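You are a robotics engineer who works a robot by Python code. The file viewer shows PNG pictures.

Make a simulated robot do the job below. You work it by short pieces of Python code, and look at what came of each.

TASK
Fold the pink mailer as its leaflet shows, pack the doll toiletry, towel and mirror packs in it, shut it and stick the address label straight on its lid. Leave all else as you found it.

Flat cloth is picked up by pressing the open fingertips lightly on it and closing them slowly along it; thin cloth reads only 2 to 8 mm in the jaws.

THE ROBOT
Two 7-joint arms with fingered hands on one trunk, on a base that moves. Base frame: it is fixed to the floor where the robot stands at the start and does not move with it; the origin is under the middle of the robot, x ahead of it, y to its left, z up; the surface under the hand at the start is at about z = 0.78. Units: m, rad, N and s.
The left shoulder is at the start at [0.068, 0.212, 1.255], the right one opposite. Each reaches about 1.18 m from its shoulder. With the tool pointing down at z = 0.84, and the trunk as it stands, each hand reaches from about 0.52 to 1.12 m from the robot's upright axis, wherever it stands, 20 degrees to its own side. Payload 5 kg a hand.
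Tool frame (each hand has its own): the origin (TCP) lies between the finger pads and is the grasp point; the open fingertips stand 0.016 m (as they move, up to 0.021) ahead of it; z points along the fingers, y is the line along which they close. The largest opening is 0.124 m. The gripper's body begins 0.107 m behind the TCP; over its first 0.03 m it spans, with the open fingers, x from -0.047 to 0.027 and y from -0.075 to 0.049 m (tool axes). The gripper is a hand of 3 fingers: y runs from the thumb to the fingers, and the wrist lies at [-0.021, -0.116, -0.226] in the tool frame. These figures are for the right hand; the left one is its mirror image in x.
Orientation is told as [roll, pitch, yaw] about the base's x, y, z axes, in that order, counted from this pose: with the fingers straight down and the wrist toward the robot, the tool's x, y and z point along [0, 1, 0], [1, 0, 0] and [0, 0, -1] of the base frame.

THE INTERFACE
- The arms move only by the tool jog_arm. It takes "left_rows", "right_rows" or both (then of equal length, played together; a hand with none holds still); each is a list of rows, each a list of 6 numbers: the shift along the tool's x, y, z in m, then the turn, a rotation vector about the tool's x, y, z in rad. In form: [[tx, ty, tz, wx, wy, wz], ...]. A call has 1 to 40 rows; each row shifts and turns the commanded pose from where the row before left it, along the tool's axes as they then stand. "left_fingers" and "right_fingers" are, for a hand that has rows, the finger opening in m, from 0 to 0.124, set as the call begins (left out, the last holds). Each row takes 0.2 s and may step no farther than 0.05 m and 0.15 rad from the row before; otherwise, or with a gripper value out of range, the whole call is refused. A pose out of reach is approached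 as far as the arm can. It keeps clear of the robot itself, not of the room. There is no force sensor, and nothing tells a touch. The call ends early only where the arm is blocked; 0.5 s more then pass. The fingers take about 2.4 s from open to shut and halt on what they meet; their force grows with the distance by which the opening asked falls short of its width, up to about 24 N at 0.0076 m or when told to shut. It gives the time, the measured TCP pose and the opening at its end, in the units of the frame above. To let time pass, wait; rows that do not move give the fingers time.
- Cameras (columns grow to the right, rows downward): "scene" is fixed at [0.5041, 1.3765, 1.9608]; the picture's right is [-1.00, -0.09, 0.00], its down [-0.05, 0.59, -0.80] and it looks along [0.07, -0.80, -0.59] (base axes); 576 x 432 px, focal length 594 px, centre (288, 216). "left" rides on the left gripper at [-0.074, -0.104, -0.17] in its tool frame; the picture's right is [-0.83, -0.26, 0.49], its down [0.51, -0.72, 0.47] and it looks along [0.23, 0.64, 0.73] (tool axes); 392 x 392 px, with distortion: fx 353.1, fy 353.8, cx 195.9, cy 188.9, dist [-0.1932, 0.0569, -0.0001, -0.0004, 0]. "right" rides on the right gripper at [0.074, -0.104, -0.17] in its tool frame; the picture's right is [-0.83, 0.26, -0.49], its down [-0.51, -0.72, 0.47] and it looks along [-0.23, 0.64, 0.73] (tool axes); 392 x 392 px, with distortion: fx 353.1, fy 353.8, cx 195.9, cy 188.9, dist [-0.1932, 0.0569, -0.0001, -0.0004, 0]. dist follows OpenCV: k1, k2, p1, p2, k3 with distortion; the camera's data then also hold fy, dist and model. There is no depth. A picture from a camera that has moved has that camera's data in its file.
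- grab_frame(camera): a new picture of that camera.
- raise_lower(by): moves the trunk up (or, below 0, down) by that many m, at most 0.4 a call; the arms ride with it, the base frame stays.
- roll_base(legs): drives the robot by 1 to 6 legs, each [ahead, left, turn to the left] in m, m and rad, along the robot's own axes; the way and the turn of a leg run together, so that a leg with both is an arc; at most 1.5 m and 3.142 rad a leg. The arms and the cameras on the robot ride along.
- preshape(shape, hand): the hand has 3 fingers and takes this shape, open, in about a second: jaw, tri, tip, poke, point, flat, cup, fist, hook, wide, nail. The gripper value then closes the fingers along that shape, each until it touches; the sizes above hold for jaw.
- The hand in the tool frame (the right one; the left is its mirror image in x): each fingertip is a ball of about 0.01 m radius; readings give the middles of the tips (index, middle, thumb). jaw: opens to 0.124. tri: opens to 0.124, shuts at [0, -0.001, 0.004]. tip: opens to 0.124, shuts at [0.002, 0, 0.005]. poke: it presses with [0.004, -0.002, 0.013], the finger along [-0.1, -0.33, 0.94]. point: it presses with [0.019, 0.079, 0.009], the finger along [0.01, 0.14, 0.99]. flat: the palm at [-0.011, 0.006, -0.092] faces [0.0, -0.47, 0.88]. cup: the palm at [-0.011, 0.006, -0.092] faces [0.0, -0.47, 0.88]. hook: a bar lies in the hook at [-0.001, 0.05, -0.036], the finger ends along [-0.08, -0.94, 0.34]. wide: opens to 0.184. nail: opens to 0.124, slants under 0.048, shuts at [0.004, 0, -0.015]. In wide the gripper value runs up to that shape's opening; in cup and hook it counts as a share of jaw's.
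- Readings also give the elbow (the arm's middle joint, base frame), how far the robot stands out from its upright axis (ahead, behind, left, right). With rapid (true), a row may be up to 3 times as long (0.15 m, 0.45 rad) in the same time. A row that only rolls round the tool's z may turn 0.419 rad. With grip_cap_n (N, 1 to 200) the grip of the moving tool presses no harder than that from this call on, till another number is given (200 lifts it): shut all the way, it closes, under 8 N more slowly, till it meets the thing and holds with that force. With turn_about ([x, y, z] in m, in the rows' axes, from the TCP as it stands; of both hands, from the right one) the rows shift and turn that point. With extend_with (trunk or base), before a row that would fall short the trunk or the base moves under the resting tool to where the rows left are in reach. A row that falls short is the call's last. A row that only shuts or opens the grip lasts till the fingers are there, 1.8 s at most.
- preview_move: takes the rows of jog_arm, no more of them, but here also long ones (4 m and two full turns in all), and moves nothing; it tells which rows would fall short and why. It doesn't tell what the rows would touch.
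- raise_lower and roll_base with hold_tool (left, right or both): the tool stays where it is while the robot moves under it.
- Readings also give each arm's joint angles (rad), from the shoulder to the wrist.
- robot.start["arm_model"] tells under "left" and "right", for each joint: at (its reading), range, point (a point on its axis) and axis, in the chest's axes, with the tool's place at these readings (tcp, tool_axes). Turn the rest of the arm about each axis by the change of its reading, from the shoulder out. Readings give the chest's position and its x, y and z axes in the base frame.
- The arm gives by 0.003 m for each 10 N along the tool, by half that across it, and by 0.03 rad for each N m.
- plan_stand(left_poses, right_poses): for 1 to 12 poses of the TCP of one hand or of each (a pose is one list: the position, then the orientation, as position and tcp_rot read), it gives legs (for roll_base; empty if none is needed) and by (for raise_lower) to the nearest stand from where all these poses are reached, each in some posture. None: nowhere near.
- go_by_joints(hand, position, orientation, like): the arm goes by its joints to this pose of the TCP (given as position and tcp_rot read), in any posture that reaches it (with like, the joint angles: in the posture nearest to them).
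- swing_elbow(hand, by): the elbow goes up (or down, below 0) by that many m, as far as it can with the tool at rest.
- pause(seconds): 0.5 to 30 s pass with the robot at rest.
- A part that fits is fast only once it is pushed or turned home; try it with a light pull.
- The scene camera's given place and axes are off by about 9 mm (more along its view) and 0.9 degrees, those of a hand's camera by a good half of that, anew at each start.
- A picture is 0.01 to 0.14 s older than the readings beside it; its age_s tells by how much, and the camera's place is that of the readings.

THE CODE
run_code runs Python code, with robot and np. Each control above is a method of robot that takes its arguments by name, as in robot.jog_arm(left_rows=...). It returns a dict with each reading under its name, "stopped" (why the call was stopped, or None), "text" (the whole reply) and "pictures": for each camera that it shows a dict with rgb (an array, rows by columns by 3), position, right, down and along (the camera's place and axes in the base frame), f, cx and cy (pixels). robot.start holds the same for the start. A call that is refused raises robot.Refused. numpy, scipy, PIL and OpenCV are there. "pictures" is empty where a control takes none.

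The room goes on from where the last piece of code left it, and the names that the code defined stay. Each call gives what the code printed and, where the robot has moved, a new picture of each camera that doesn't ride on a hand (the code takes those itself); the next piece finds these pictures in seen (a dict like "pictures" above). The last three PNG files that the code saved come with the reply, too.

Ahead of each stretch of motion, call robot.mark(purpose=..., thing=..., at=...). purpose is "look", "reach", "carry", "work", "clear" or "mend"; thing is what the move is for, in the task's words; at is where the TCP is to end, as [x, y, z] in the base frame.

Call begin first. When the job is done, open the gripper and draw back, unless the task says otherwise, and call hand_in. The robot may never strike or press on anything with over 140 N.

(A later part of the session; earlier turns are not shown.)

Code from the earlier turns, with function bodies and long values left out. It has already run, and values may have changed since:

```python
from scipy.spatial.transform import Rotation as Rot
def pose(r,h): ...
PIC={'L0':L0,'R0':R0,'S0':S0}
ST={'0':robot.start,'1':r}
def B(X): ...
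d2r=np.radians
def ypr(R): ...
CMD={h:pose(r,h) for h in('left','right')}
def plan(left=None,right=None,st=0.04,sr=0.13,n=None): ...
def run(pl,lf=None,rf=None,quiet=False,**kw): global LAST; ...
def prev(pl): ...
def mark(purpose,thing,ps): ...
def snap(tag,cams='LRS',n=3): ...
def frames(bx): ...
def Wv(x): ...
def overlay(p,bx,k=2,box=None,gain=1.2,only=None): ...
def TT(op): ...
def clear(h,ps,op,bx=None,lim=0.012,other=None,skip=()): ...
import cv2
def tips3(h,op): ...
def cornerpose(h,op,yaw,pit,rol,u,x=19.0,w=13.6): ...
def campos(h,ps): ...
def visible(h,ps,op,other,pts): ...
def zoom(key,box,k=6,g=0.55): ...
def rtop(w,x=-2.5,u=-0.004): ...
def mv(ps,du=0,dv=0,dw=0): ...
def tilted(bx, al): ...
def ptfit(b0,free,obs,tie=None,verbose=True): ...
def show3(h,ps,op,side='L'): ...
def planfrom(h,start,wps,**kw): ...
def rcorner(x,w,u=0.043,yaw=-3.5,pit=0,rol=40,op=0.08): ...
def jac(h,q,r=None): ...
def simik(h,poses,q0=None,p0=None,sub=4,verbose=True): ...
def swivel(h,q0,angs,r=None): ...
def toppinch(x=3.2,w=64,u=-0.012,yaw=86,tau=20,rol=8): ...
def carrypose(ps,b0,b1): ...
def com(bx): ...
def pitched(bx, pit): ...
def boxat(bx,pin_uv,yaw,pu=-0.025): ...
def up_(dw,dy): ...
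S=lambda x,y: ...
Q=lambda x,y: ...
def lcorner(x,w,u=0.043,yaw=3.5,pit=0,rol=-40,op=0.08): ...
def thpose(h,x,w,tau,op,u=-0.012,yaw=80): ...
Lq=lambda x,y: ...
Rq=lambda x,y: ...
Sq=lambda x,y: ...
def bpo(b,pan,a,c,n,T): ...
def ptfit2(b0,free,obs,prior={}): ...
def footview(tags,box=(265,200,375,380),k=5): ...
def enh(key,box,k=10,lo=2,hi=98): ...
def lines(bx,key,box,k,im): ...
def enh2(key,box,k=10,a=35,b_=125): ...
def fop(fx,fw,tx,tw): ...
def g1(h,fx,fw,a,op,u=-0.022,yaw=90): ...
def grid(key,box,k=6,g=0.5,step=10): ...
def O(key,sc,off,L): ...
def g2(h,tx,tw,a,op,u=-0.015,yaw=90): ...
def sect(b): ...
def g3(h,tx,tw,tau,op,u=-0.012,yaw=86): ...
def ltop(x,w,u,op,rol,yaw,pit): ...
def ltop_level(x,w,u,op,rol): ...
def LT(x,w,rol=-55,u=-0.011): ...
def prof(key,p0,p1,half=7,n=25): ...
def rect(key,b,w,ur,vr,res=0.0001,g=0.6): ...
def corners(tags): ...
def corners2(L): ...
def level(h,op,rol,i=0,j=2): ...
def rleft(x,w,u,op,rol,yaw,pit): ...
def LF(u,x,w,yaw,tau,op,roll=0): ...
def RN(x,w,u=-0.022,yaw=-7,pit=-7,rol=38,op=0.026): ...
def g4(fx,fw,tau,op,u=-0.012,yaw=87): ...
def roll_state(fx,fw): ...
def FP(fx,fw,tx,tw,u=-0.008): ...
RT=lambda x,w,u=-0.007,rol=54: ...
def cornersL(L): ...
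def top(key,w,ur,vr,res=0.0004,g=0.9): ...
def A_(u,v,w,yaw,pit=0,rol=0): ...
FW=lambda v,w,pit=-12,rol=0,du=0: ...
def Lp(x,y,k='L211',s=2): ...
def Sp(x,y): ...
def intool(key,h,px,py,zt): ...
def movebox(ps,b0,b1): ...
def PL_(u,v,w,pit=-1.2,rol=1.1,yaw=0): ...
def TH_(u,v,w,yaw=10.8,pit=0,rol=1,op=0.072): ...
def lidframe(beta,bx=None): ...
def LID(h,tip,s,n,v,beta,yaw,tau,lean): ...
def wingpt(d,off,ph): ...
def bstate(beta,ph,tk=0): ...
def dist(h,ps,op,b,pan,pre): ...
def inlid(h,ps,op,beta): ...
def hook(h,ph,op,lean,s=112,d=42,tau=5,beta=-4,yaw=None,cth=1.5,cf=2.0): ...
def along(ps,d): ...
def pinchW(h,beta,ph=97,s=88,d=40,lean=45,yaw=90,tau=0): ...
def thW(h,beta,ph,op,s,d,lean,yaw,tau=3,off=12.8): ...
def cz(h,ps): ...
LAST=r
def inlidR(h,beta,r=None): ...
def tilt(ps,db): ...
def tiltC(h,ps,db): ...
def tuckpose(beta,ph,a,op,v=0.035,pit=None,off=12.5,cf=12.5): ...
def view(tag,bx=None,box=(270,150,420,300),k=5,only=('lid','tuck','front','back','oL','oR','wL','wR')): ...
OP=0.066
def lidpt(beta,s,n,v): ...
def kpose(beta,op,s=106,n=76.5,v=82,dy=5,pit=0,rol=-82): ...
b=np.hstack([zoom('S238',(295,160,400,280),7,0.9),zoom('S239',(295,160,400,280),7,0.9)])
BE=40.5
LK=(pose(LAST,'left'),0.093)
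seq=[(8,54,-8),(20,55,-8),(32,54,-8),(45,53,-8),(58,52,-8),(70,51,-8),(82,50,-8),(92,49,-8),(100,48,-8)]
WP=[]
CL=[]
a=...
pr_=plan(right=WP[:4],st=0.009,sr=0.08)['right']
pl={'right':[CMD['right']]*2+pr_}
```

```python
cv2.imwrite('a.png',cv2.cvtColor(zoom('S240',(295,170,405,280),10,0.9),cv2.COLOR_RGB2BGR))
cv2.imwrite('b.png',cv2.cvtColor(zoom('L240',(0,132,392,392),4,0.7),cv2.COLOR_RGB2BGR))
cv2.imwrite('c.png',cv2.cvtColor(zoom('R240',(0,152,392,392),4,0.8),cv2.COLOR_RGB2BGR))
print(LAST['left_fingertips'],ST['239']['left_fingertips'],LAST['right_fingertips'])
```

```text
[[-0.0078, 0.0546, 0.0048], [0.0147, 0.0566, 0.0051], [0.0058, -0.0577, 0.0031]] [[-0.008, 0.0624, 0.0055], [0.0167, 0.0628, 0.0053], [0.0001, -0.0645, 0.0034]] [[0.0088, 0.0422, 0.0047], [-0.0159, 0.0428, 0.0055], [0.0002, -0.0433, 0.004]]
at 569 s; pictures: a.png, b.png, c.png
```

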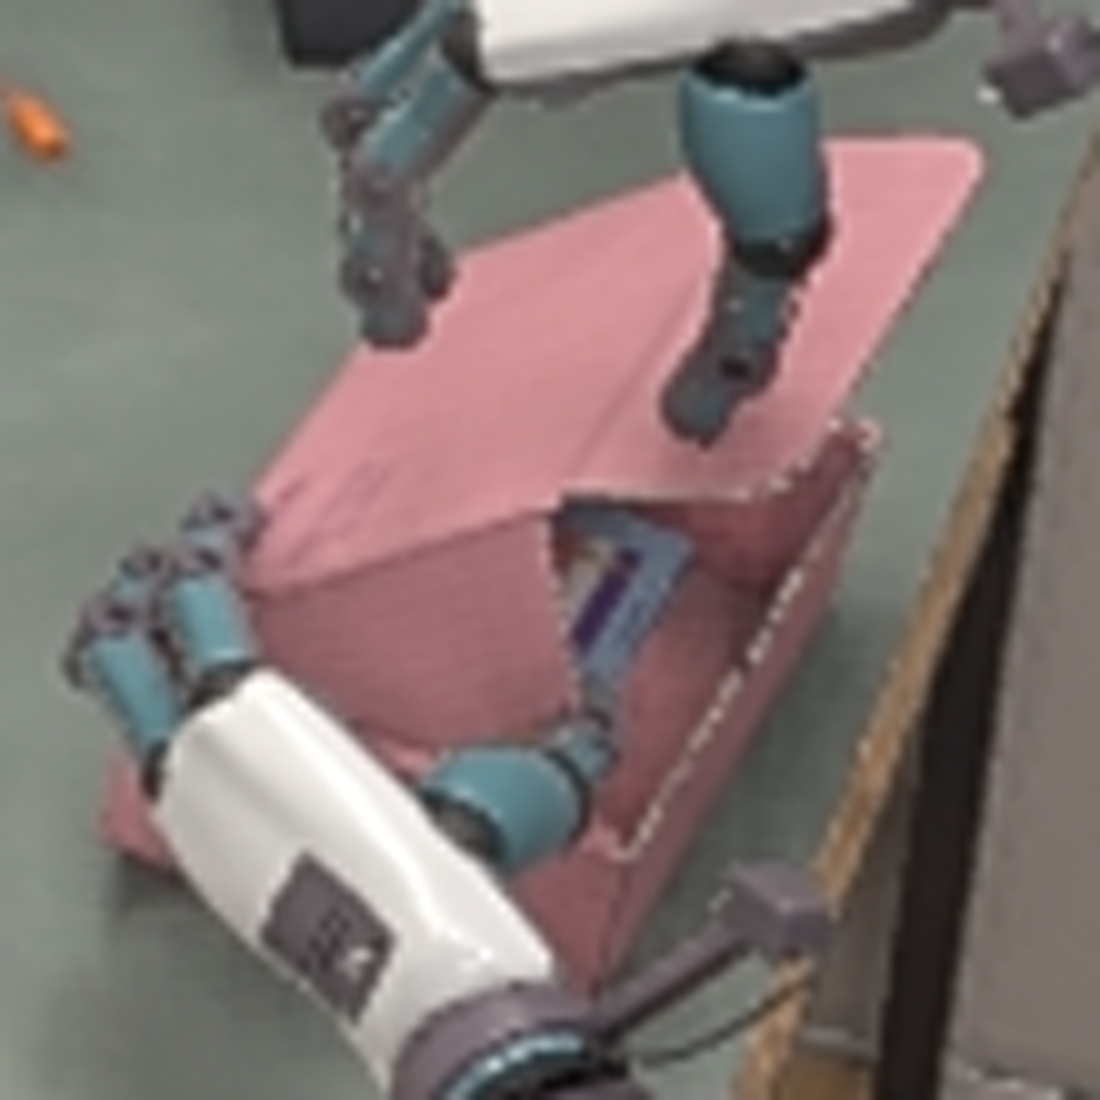

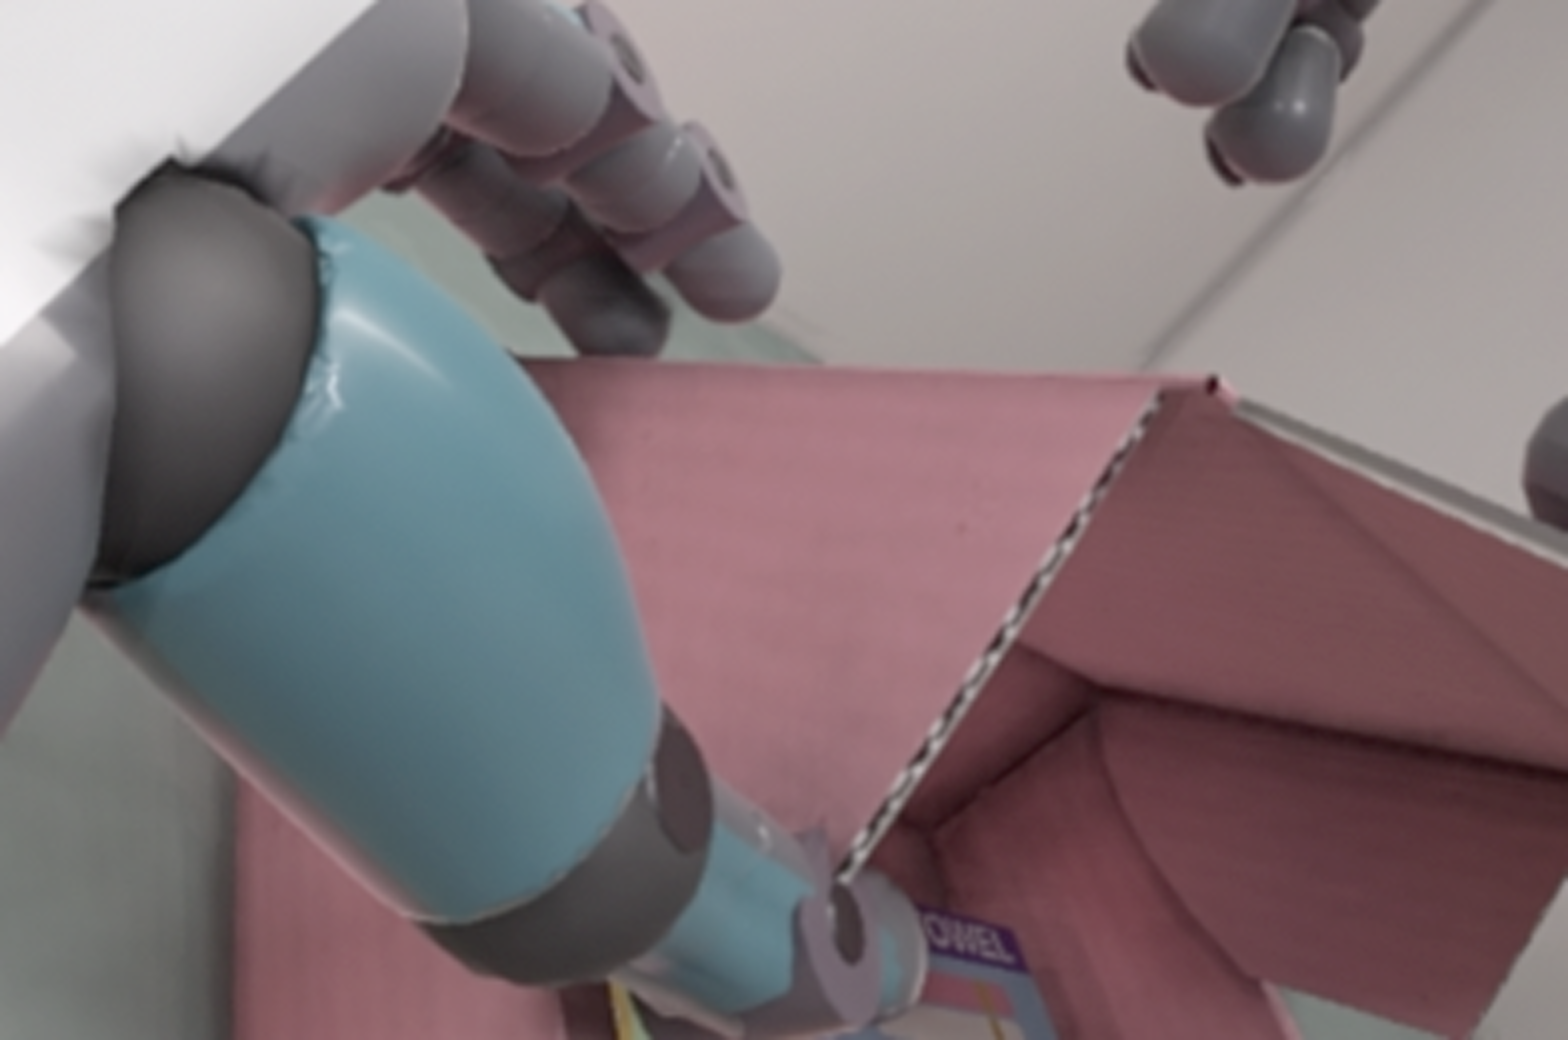

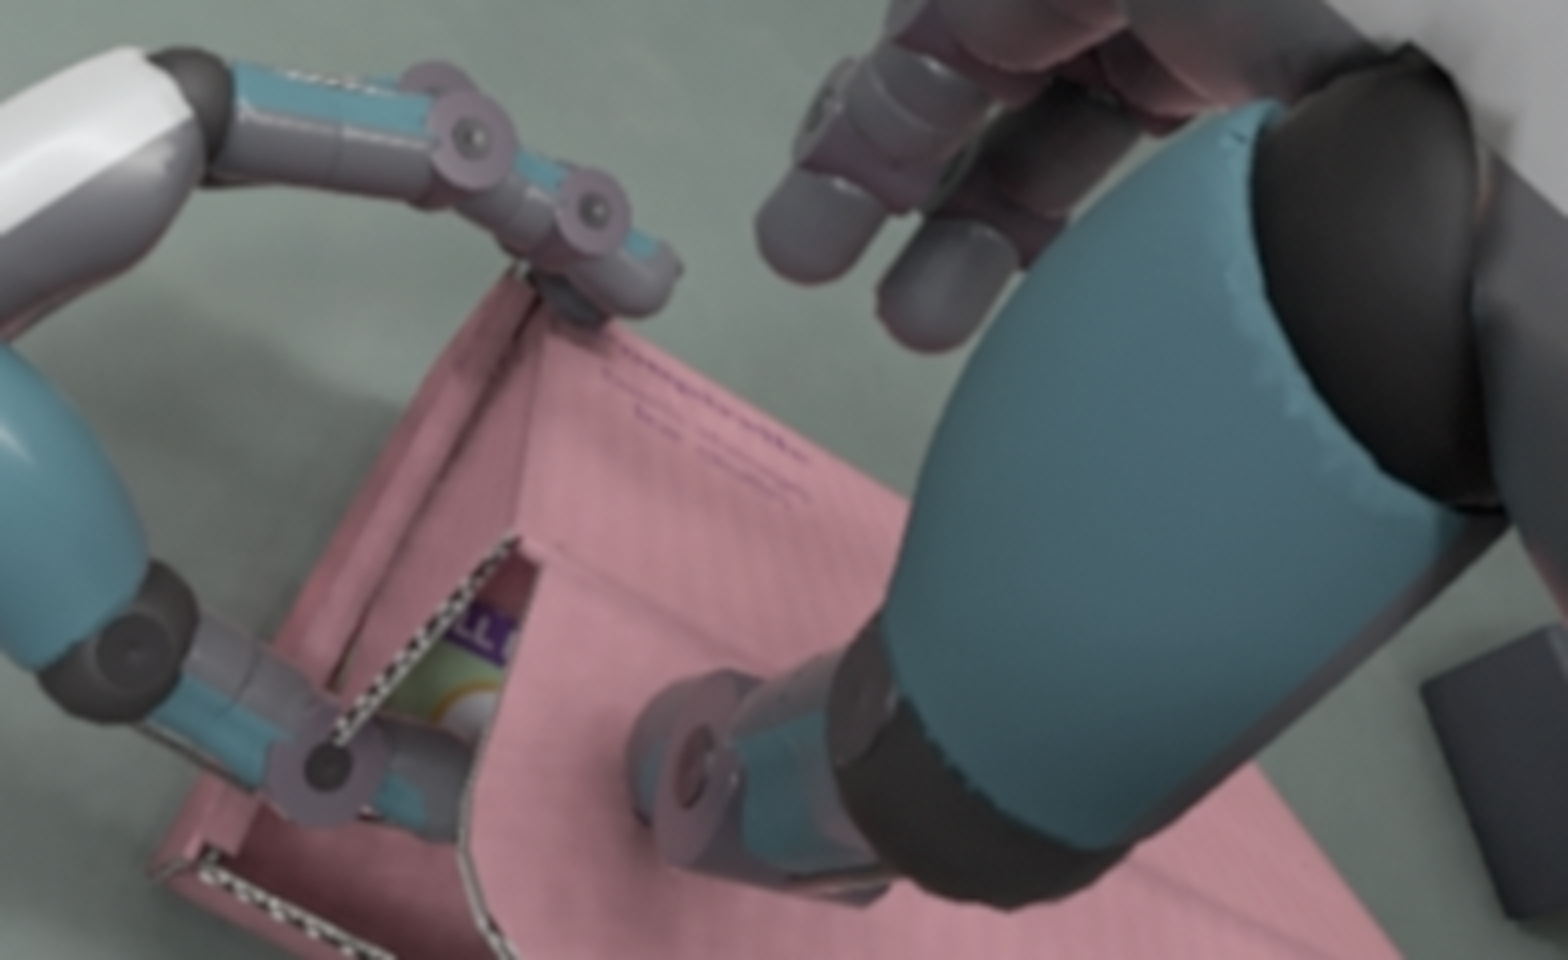

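```python
obs=O('S240',10,(0,0,295,170),[('oL',0.0775,0.116,-0.001,100,835),('oL',-0.0775,0.1885,-0.001,612,862),('oR',-0.0775,-0.1885,0,878,430),('tuck',0.359,-0.096,0,975,145),('tuck',0.347,0.101,0,742,497),('tuck',0.364,0.083,0,808,462),('lid',0.297,0.105,0,556,503)])
obs+=O('L240',4,(0,0,0,132),[('wL',0.29,0.105,-0.001,1160,385),('lid',0.297,0.105,-0.001,1215,378),('wL',0.2683,0.1685,0,843,883),('wR',0.2683,-0.1685,0,1470,1040),('wR',0.2146,-0.1685,0,1252,975),('lid',0.1485,-0.105,0.001,1100,690)])
obs+=O('R240',4,(0,0,0,152),[('oL',0.0775,0.1885,-0.001,512,262),('oL',-0.0775,0.1885,-0.001,192,872),('oL',-0.0775,0.116,-0.001,148,868),('lid',0.297,0.105,-0.001,520,538),('tuck',0.297,0.101,-0.001,542,562),('wL',0.2683,0.1685,0,338,745),('tuck',0.347,0.101,-0.001,470,850)])
B8=ptfit2(dict(bstate(48,86,20),pitch=-7,w=0.01,yaw=-7),['u','v','w','yaw','pitch','roll','lid','tuck','wL','wR'],obs)
def contacts(bx,r=None):
    r=r or LAST; T=frames(bx)
    for h,pan in(('left','lid'),('right','lid'),('right','tuck')):
        p,R=pose(r,h); X=B(p+np.array(r[h+'_fingertips'])@R.T); L=(X-T[pan][1])@T[pan][0]*1000; L[:,0]-=148.5 if pan=='lid' else 297
        print(h,pan,'(s,v,n)',L.round(0).tolist())
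contacts(B8)
view('240',B8)
```

```text
{'u': np.float64(-0.0757), 'v': np.float64(0.0186), 'w': np.float64(0.0059), 'yaw': np.float64(-5.4959), 'pitch': np.float64(-8.9876), 'roll': np.float64(0.393), 'lid': np.float64(47.1673), 'tuck': np.float64(16.303), 'wL': np.float64(88.359), 'wR': np.float64(84.9832)} [[0.2, 0.7], [1.5, 1.5], [0.2, 2.3], [0.9, 0.7], [-1.4, 0.4], [-0.2, 0.3], [0.3, 1.0], [-0.2, 0.3], [0.6, 1.5], [1.0, -1.7], [-1.1, -0.1], [0.9, -0.6], [-0.5, -2.4], [1.2, 2.7], [-1.3, -2.3], [-0.1, 1.5], [0.4, 2.4], [0.5, -0.1], [-0.3, -0.3], [-0.9, -7.7]]
left lid (s,v,n) [[45.0, 97.0, -23.0], [27.0, 100.0, -10.0], [105.0, 83.0, 72.0]]
right lid (s,v,n) [[126.0, 90.0, -63.0], [124.0, 66.0, -64.0], [188.0, 76.0, -5.0]]
right tuck (s,v,n) [[-39.0, 90.0, -54.0], [-41.0, 66.0, -54.0], [37.0, 76.0, -16.0]]
at 569 s; pictures: a.png, b.png
```

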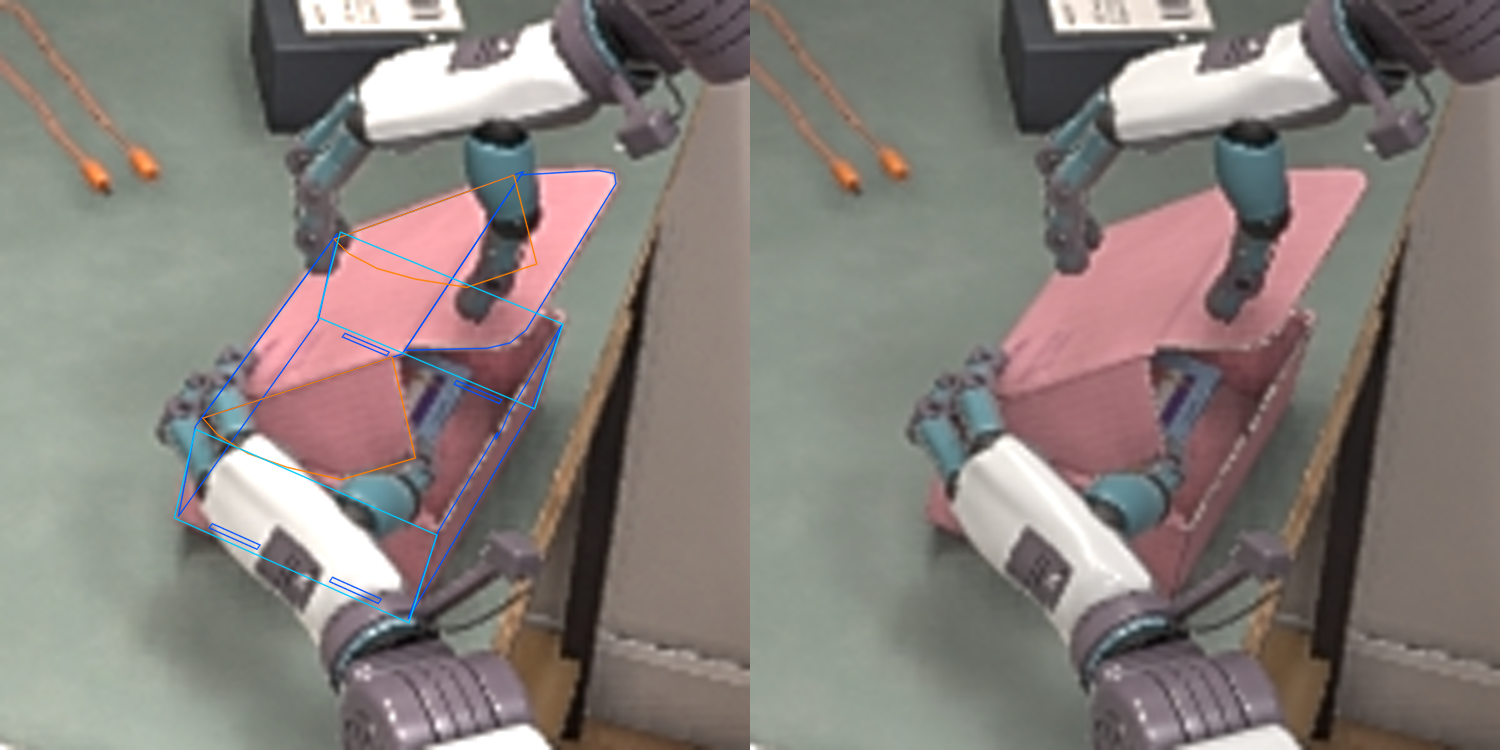

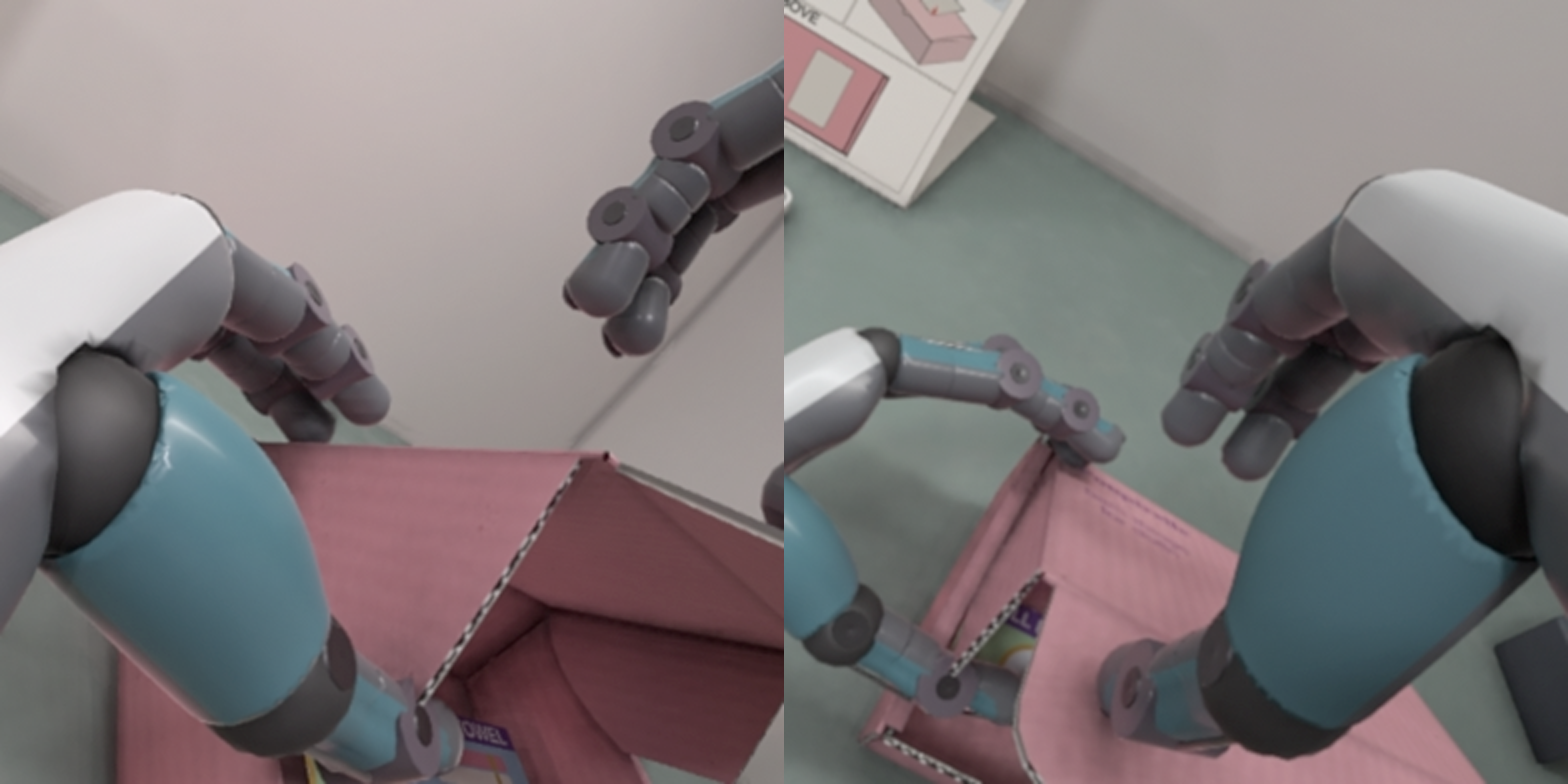

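```python
def frameof(bx):
    T=frames(bx); R,t=T['lid']; o=Wv(R@np.array([0.1485,0,0])+t); f=lambda d: Wv(R@np.array(d,float))-Wv(np.zeros(3))
    return o,f([1,0,0]),f([0,0,1]),f([0,1,0])
def rotF(F,c,ax,deg):
    Q=Rot.from_rotvec(ax*d2r(deg)).as_matrix(); return (c+Q@(F[0]-c),Q@F[1],Q@F[2],Q@F[3])
def rotP(ps,c,ax,deg):
    Q=Rot.from_rotvec(ax*d2r(deg)).as_matrix(); return (c+Q@(ps[0]-c),Q@ps[1])
def polar(F,X,off=12.5):
    o,es,en,ev=F; d=(X-o)*1000; s=d@es-148.5; n=d@en; r=np.hypot(s,n)
    return round(np.degrees(np.arctan2(n,s)+np.arcsin(off/r)),1),round(np.sqrt(r*r-off*off),1),round(d@ev,1)
def tuckF(F,ph,a,v,R,op,off=12.5):
    o,es,en,ev=F; p=d2r(ph); t=np.cos(p)*es+np.sin(p)*en; on=-np.cos(p)*en+np.sin(p)*es
    return (o+(148.5*es+a*t+off*on+v*ev)/1000-R@TT(op),R)
F8=frameof(B8); print(np.round(F8,3),np.round(lidframe(54),3))
thumbR=CMD['right'][0]+CMD['right'][1]@TT(OP); print(polar(F8,thumbR))
c=F8[0]+(105*F8[1]+66*F8[2]+105*F8[3])/1000
F9=rotF(F8,c,F8[3],8); print('hinge',B(F8[0]).round(4),B(F9[0]).round(4),'beta',np.degrees(np.arccos(F9[1][2])),polar(F9,thumbR))
L9=rotP(CMD['left'],c,F8[3],9); print(ypr(L9[1]),B(L9[0]),B(CMD['left'][0]))
R9=tuckF(F9,44,52,polar(F9,thumbR)[2],CMD['right'][1],OP); print(B(R9[0]),B(CMD['right'][0]))
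pl=plan(left=[L9],right=[R9],n=4)
prev(pl)
r=run(pl)
snap('241'); view('241',bstate(46,88,44))
print(LAST['left_fingertips'])
```

```text
[[ 0.522 -0.127  0.872]
 [-0.761  0.276  0.587]
 [-0.549  0.208 -0.809]
 [ 0.345  0.939  0.007]] [[ 0.529 -0.119  0.855]
 [-0.775  0.232  0.588]
 [-0.563  0.169 -0.809]
 [ 0.287  0.958  0.   ]]
(np.float64(14.5), np.float64(35.2), np.float64(74.2))
hinge [-0.0097  0.0117  0.092 ] [-0.012   0.012   0.0748] beta 46.03543100196847 (np.float64(26.1), np.float64(45.1), np.float64(74.2))
[  2.911   -5.0969 -80.664 ] [-0.0682  0.1138  0.1083] [-0.0701  0.114   0.117 ]
[-0.1207  0.0987  0.2004] [-0.1079  0.0975  0.2137]
every row is in reach
left fingertips at the last pose, as now bent (base frame): [[0.539, -0.03, 0.9], [0.544, -0.027, 0.878], [0.431, -0.004, 0.878]]
right fingertips at the last pose, as now bent (base frame): [[0.48, -0.018, 0.981], [0.473, -0.042, 0.981], [0.395, -0.002, 0.97]]
t 571.6 stopped None
left [-0.0715  0.1129  0.1083] [  3.4  -6.1 -80.7] err mm [-3.3 -0.9 -0. ] deg 1.1 open 0.0908 elbow [-0.51  0.65  0.14] q [1.052, 0.545, -1.018, 1.66, 0.724, -0.063, 1.452]
   tips [[-0.0212, 0.1099, 0.1202], [-0.0122, 0.1139, 0.0991], [-0.1236, 0.1056, 0.1011]]
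right [-0.1212  0.0995  0.2008] [-2.  -8.  -0.2] err mm [-0.5  0.8  0.4] deg 0.2 open 0.0685 elbow [-0.39 -0.3   0.59] q [-0.749, 2.389, 0.962, 2.169, 0.742, -1.141, 1.765]
   tips [[-0.0785, 0.1068, 0.202], [-0.0786, 0.0821, 0.2013], [-0.1673, 0.1011, 0.1902]]
EXTRA ["left joints allow a turn about the tool's z of: [6.283, -2.793]", "right joints allow a turn about the tool's z of: [1.047, -1.047]"]
[[-0.0074, 0.051, 0.0048], [0.0149, 0.0579, 0.005], [0.0008, -0.0529, 0.0045]]
at 572 s; pictures: scene, a.png, b.png
```

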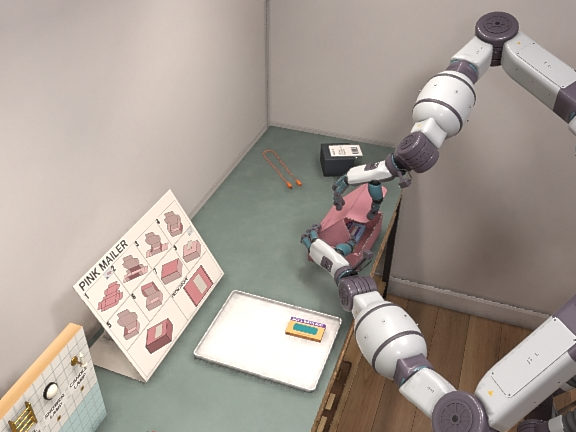

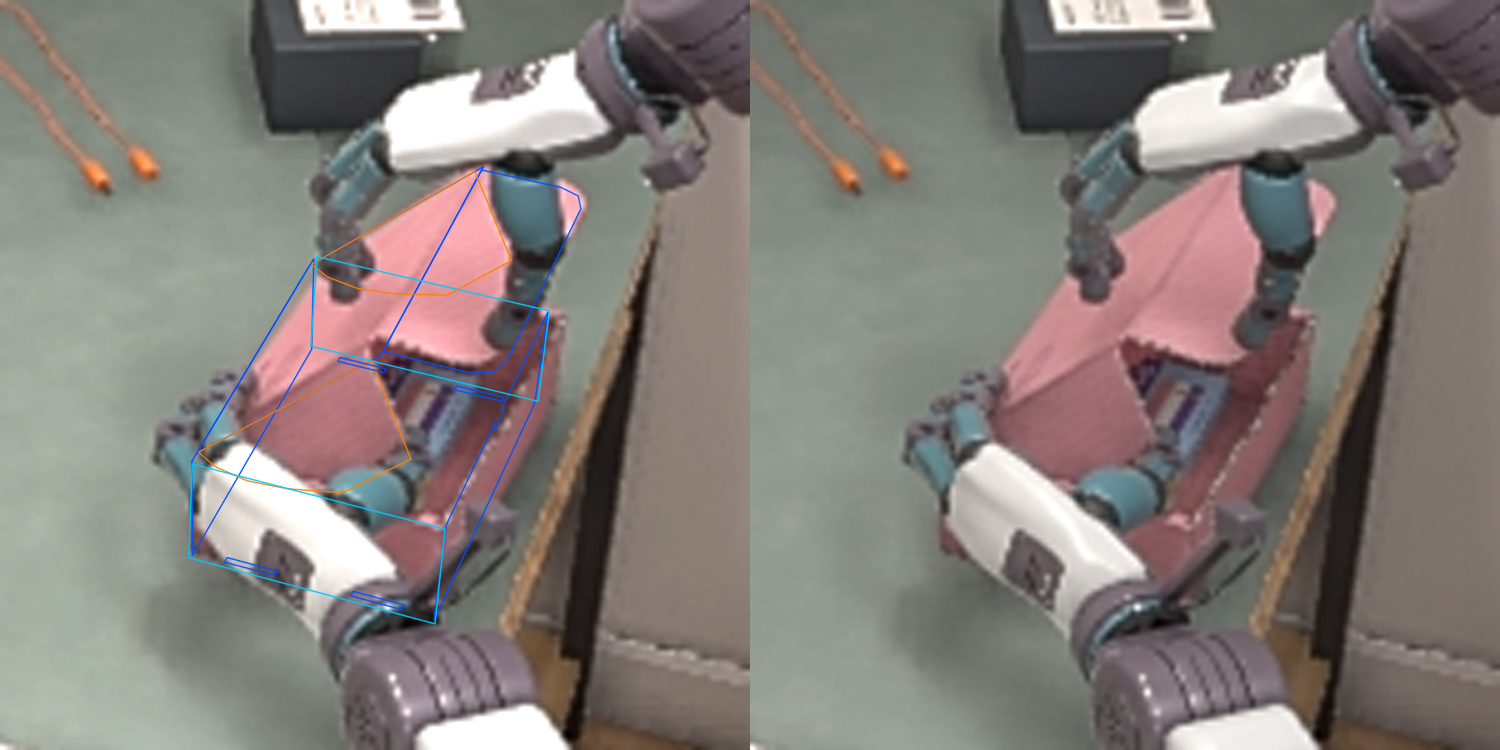

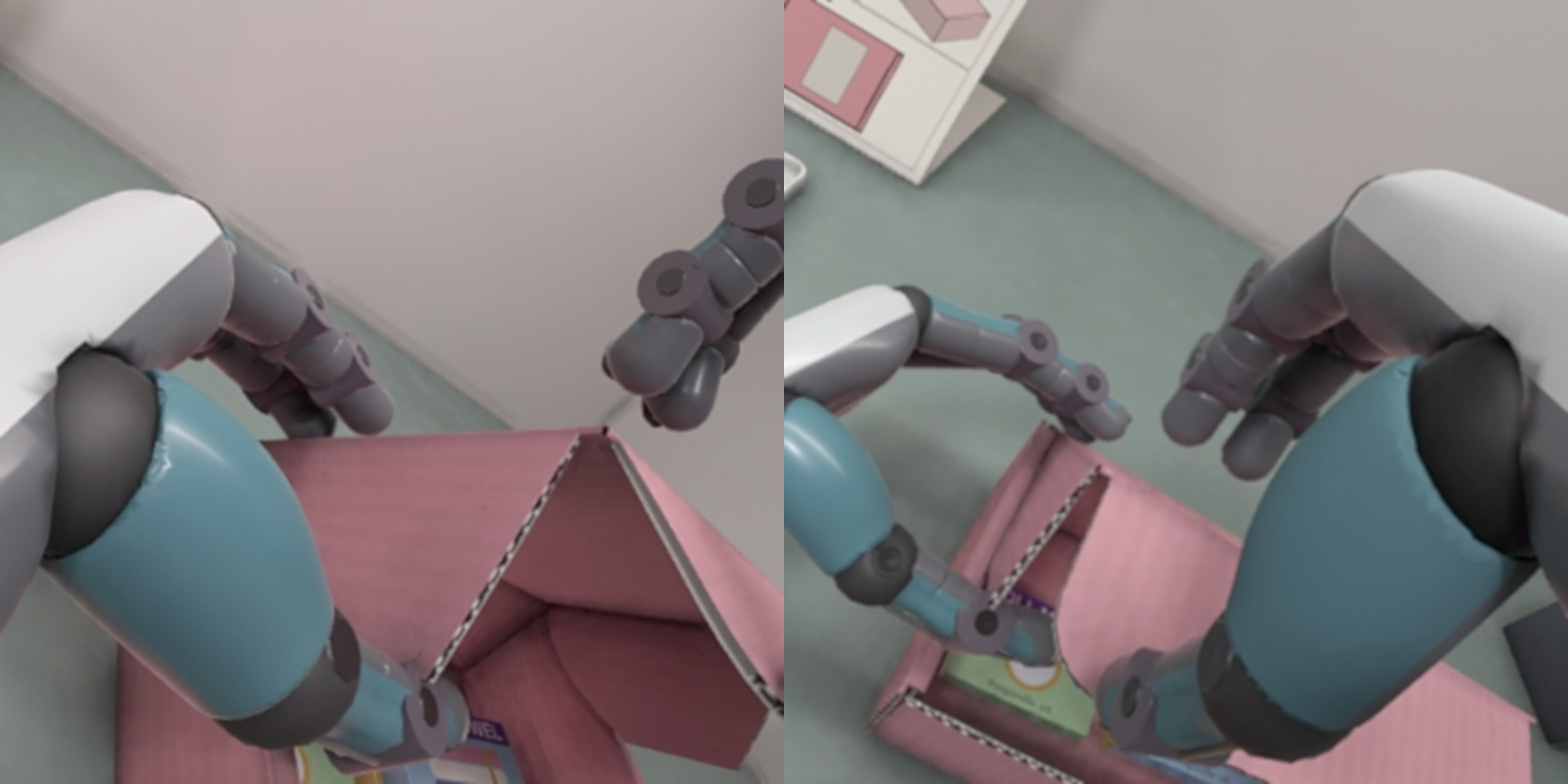

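```python
cv2.imwrite('a.png',cv2.cvtColor(zoom('S241',(295,170,405,280),10,0.9),cv2.COLOR_RGB2BGR))
cv2.imwrite('b.png',cv2.cvtColor(zoom('L241',(0,132,392,392),4,0.7),cv2.COLOR_RGB2BGR))
cv2.imwrite('c.png',cv2.cvtColor(zoom('R241',(0,152,392,392),4,0.8),cv2.COLOR_RGB2BGR))
print(LAST['right_fingertips'])
```

```text
[[0.0088, 0.0422, 0.0047], [-0.0159, 0.0428, 0.0055], [0.0, -0.0471, 0.0041]]
at 572 s; pictures: a.png, b.png, c.png
```

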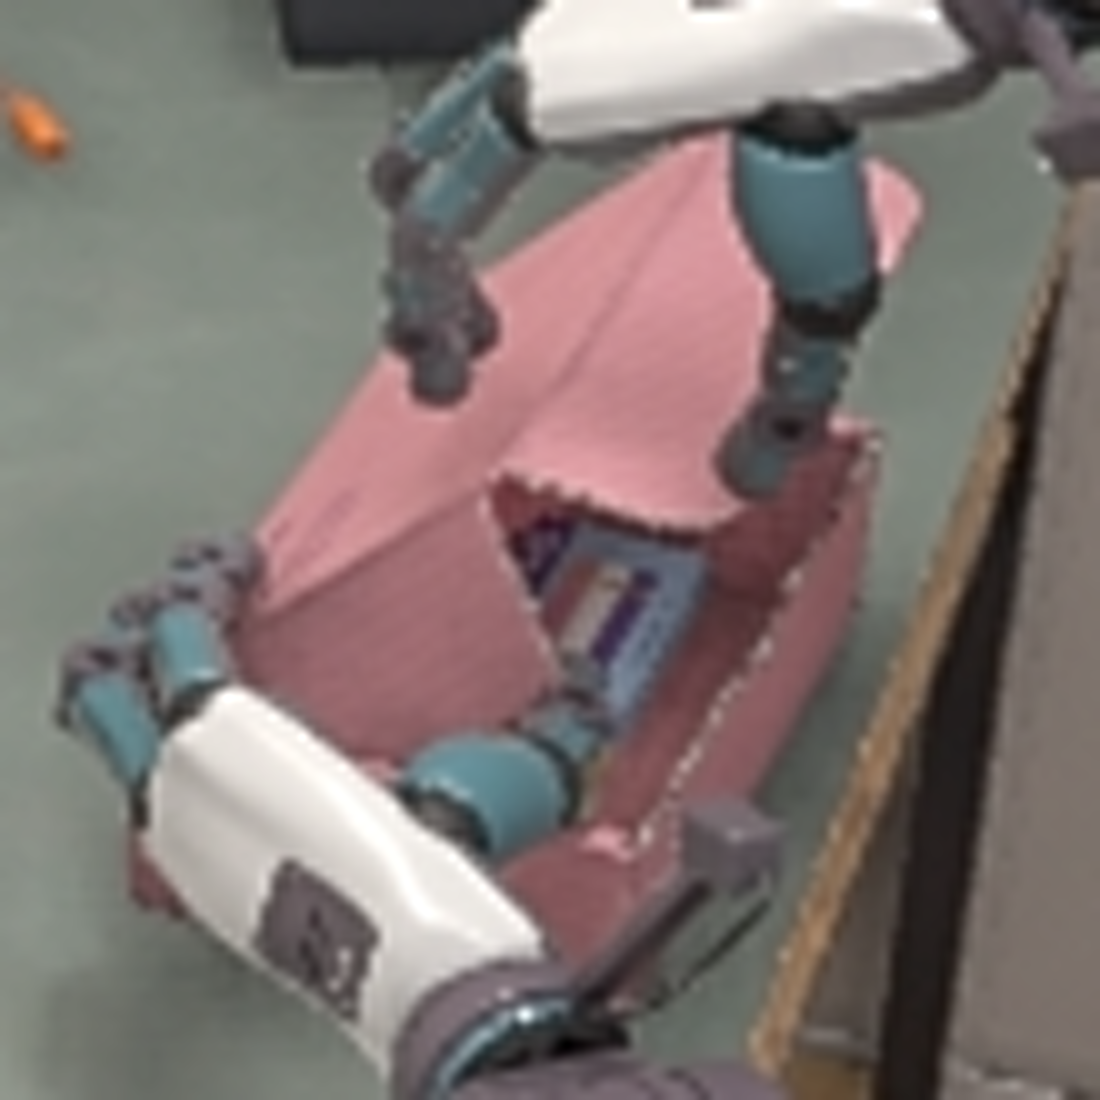

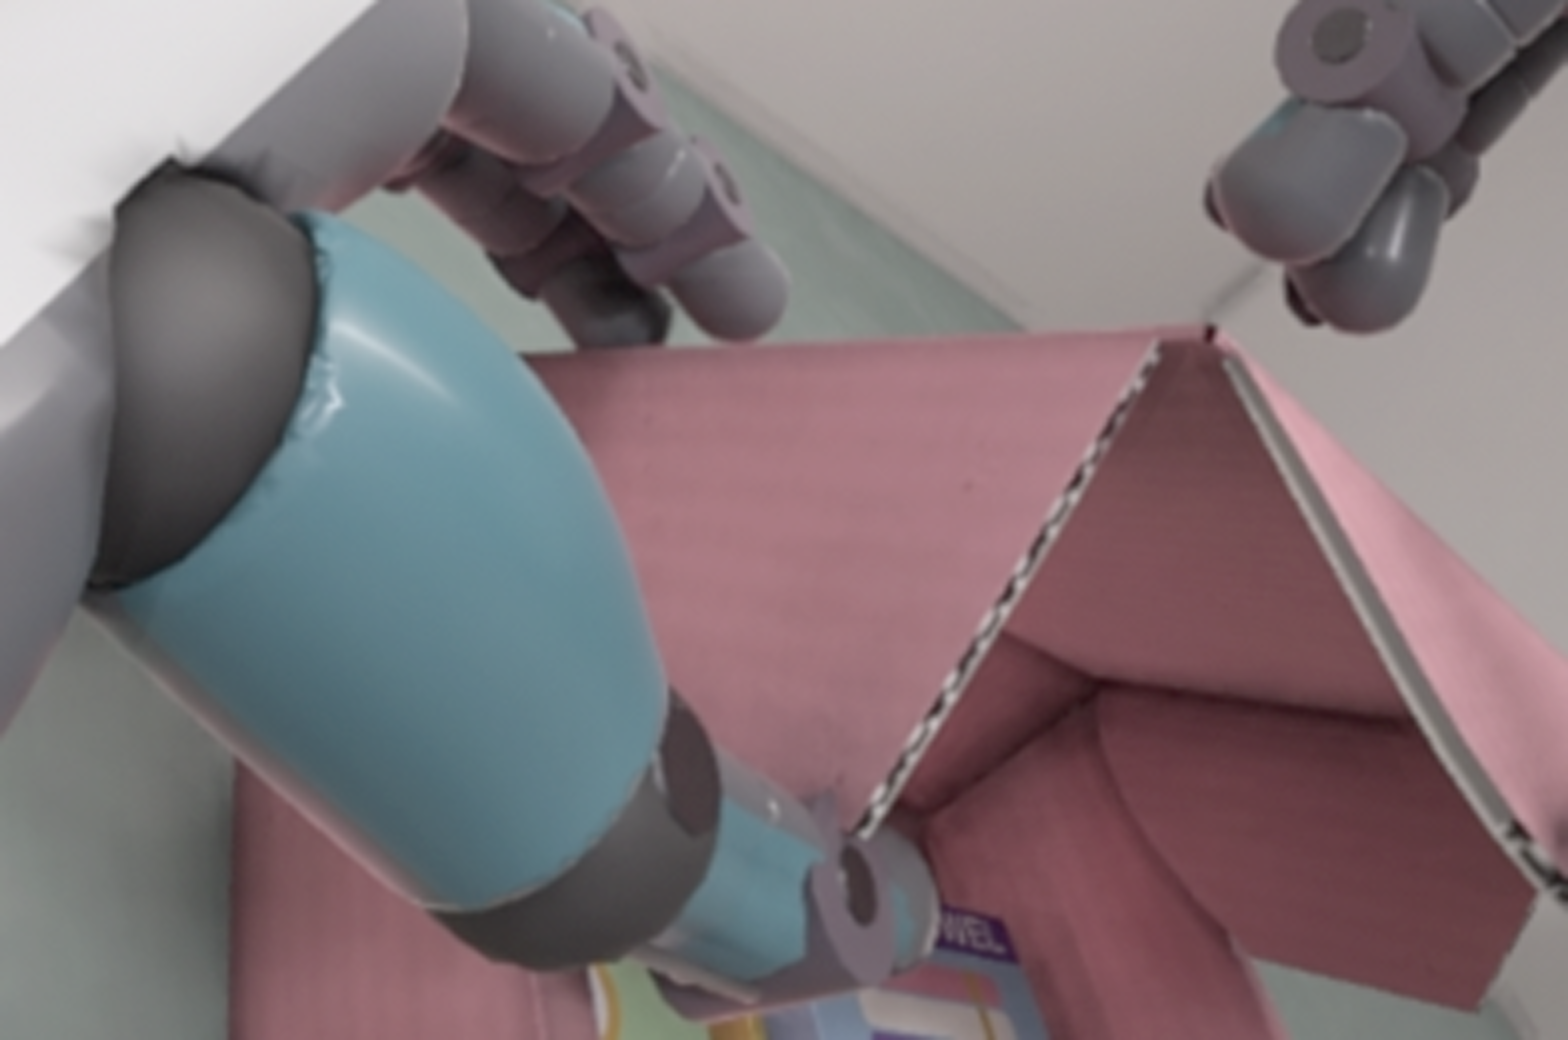

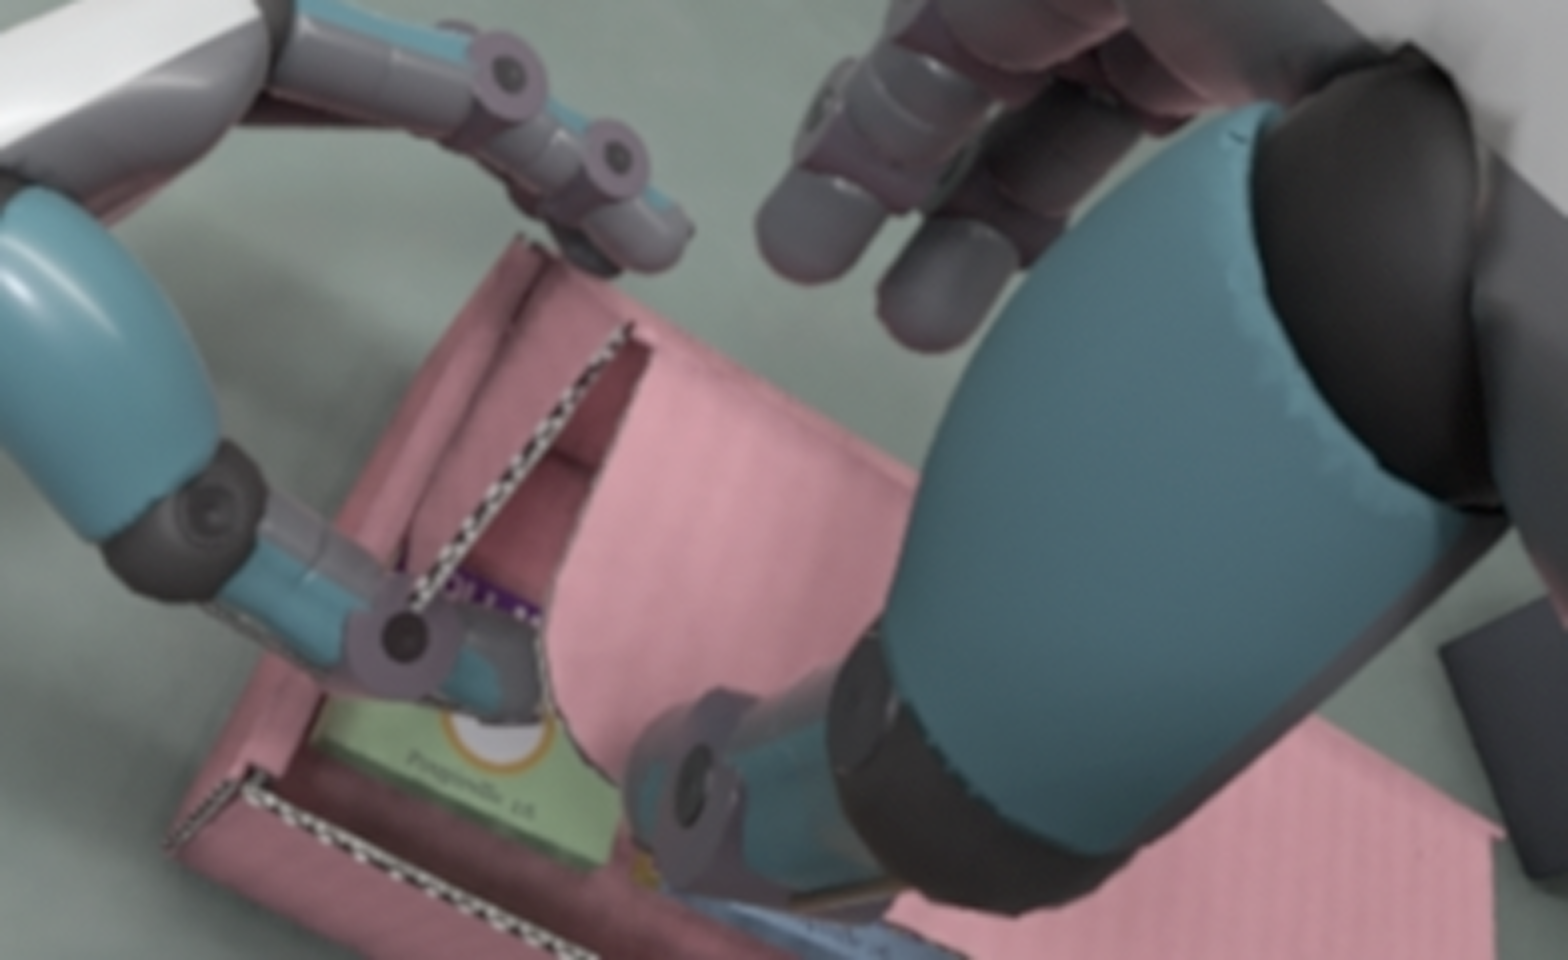

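```python
obs=O('S241',10,(0,0,295,170),[('oL',0.0775,0.116,-0.001,130,902),('oL',-0.0775,0.1885,-0.001,632,862),('oR',-0.0775,-0.1885,0,880,432),('tuck',0.359,-0.096,0,915,185),('tuck',0.347,0.101,0,650,524),('tuck',0.359,0.096,0,695,530),('lid',0.297,0.105,0,492,478)])
obs+=O('L241',4,(0,0,0,132),[('wL',0.29,0.105,-0.001,1160,332),('lid',0.297,0.105,-0.001,1212,324),('wL',0.2683,0.1685,0,862,836),('wR',0.2683,-0.1685,0,1478,1012),('wR',0.2146,-0.1685,0,1240,955),('lid',0.1485,-0.105,0.001,1098,684),('tuck',0.347,0.101,0,1507,832)])
obs+=O('R241',4,(0,0,0,152),[('oL',0.0775,0.1885,-0.001,520,232),('oL',-0.0775,0.1885,-0.001,236,775),('oL',-0.0775,0.116,-0.001,165,845),('lid',0.297,0.105,-0.001,634,322),('tuck',0.297,0.101,-0.001,654,345),('wL',0.2683,0.1685,0,412,612),('tuck',0.347,0.101,-0.001,546,622),('lid',0.297,-0.105,-0.001,1503,833)])
B9=ptfit2(dict(bstate(44,88,52),yaw=-4),['u','v','w','yaw','pitch','roll','lid','tuck','wL','wR','back'],obs,prior={'back':(88,2)})
contacts(B9); F9=frameof(B9); print('beta',np.degrees(np.arccos(F9[1][2])),'hinge',B(F9[0]))
thumbR=CMD['right'][0]+CMD['right'][1]@TT(OP); print(polar(F9,thumbR))
view('241',B9)
```

```text
{'u': np.float64(-0.0853), 'v': np.float64(0.0197), 'w': np.float64(-0.0008), 'yaw': np.float64(-4.8743), 'pitch': np.float64(-0.2136), 'roll': np.float64(0.1333), 'lid': np.float64(41.8259), 'tuck': np.float64(47.9977), 'wL': np.float64(87.783), 'wR': np.float64(93.9386), 'back': np.float64(90.3863)} [[-0.2, -0.0], [-0.1, 0.0], [-0.2, 0.2], [0.9, -0.1], [2.1, 0.1], [2.3, -0.3], [0.6, 0.7], [0.0, 1.2], [1.6, 1.8], [0.6, 1.7], [-3.1, -0.4], [1.9, 0.0], [-1.3, -2.0], [-9.1, -31.4], [0.9, -0.4], [-0.2, -0.0], [-0.9, 0.6], [0.1, 0.7], [0.3, -1.2], [-0.7, -0.9], [-0.3, -3.2], [1.5, 0.5]]
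left lid (s,v,n) [[47.0, 96.0, -17.0], [25.0, 100.0, -9.0], [101.0, 83.0, 71.0]]
right lid (s,v,n) [[145.0, 88.0, -30.0], [144.0, 63.0, -31.0], [196.0, 75.0, 43.0]]
right tuck (s,v,n) [[-24.0, 88.0, -18.0], [-26.0, 63.0, -17.0], [64.0, 75.0, -7.0]]
beta 42.42595535286395 hinge [-0.0103  0.0132  0.0742]
(np.float64(53.0), np.float64(58.7), np.float64(74.0))
at 572 s; pictures: a.png, b.png
```

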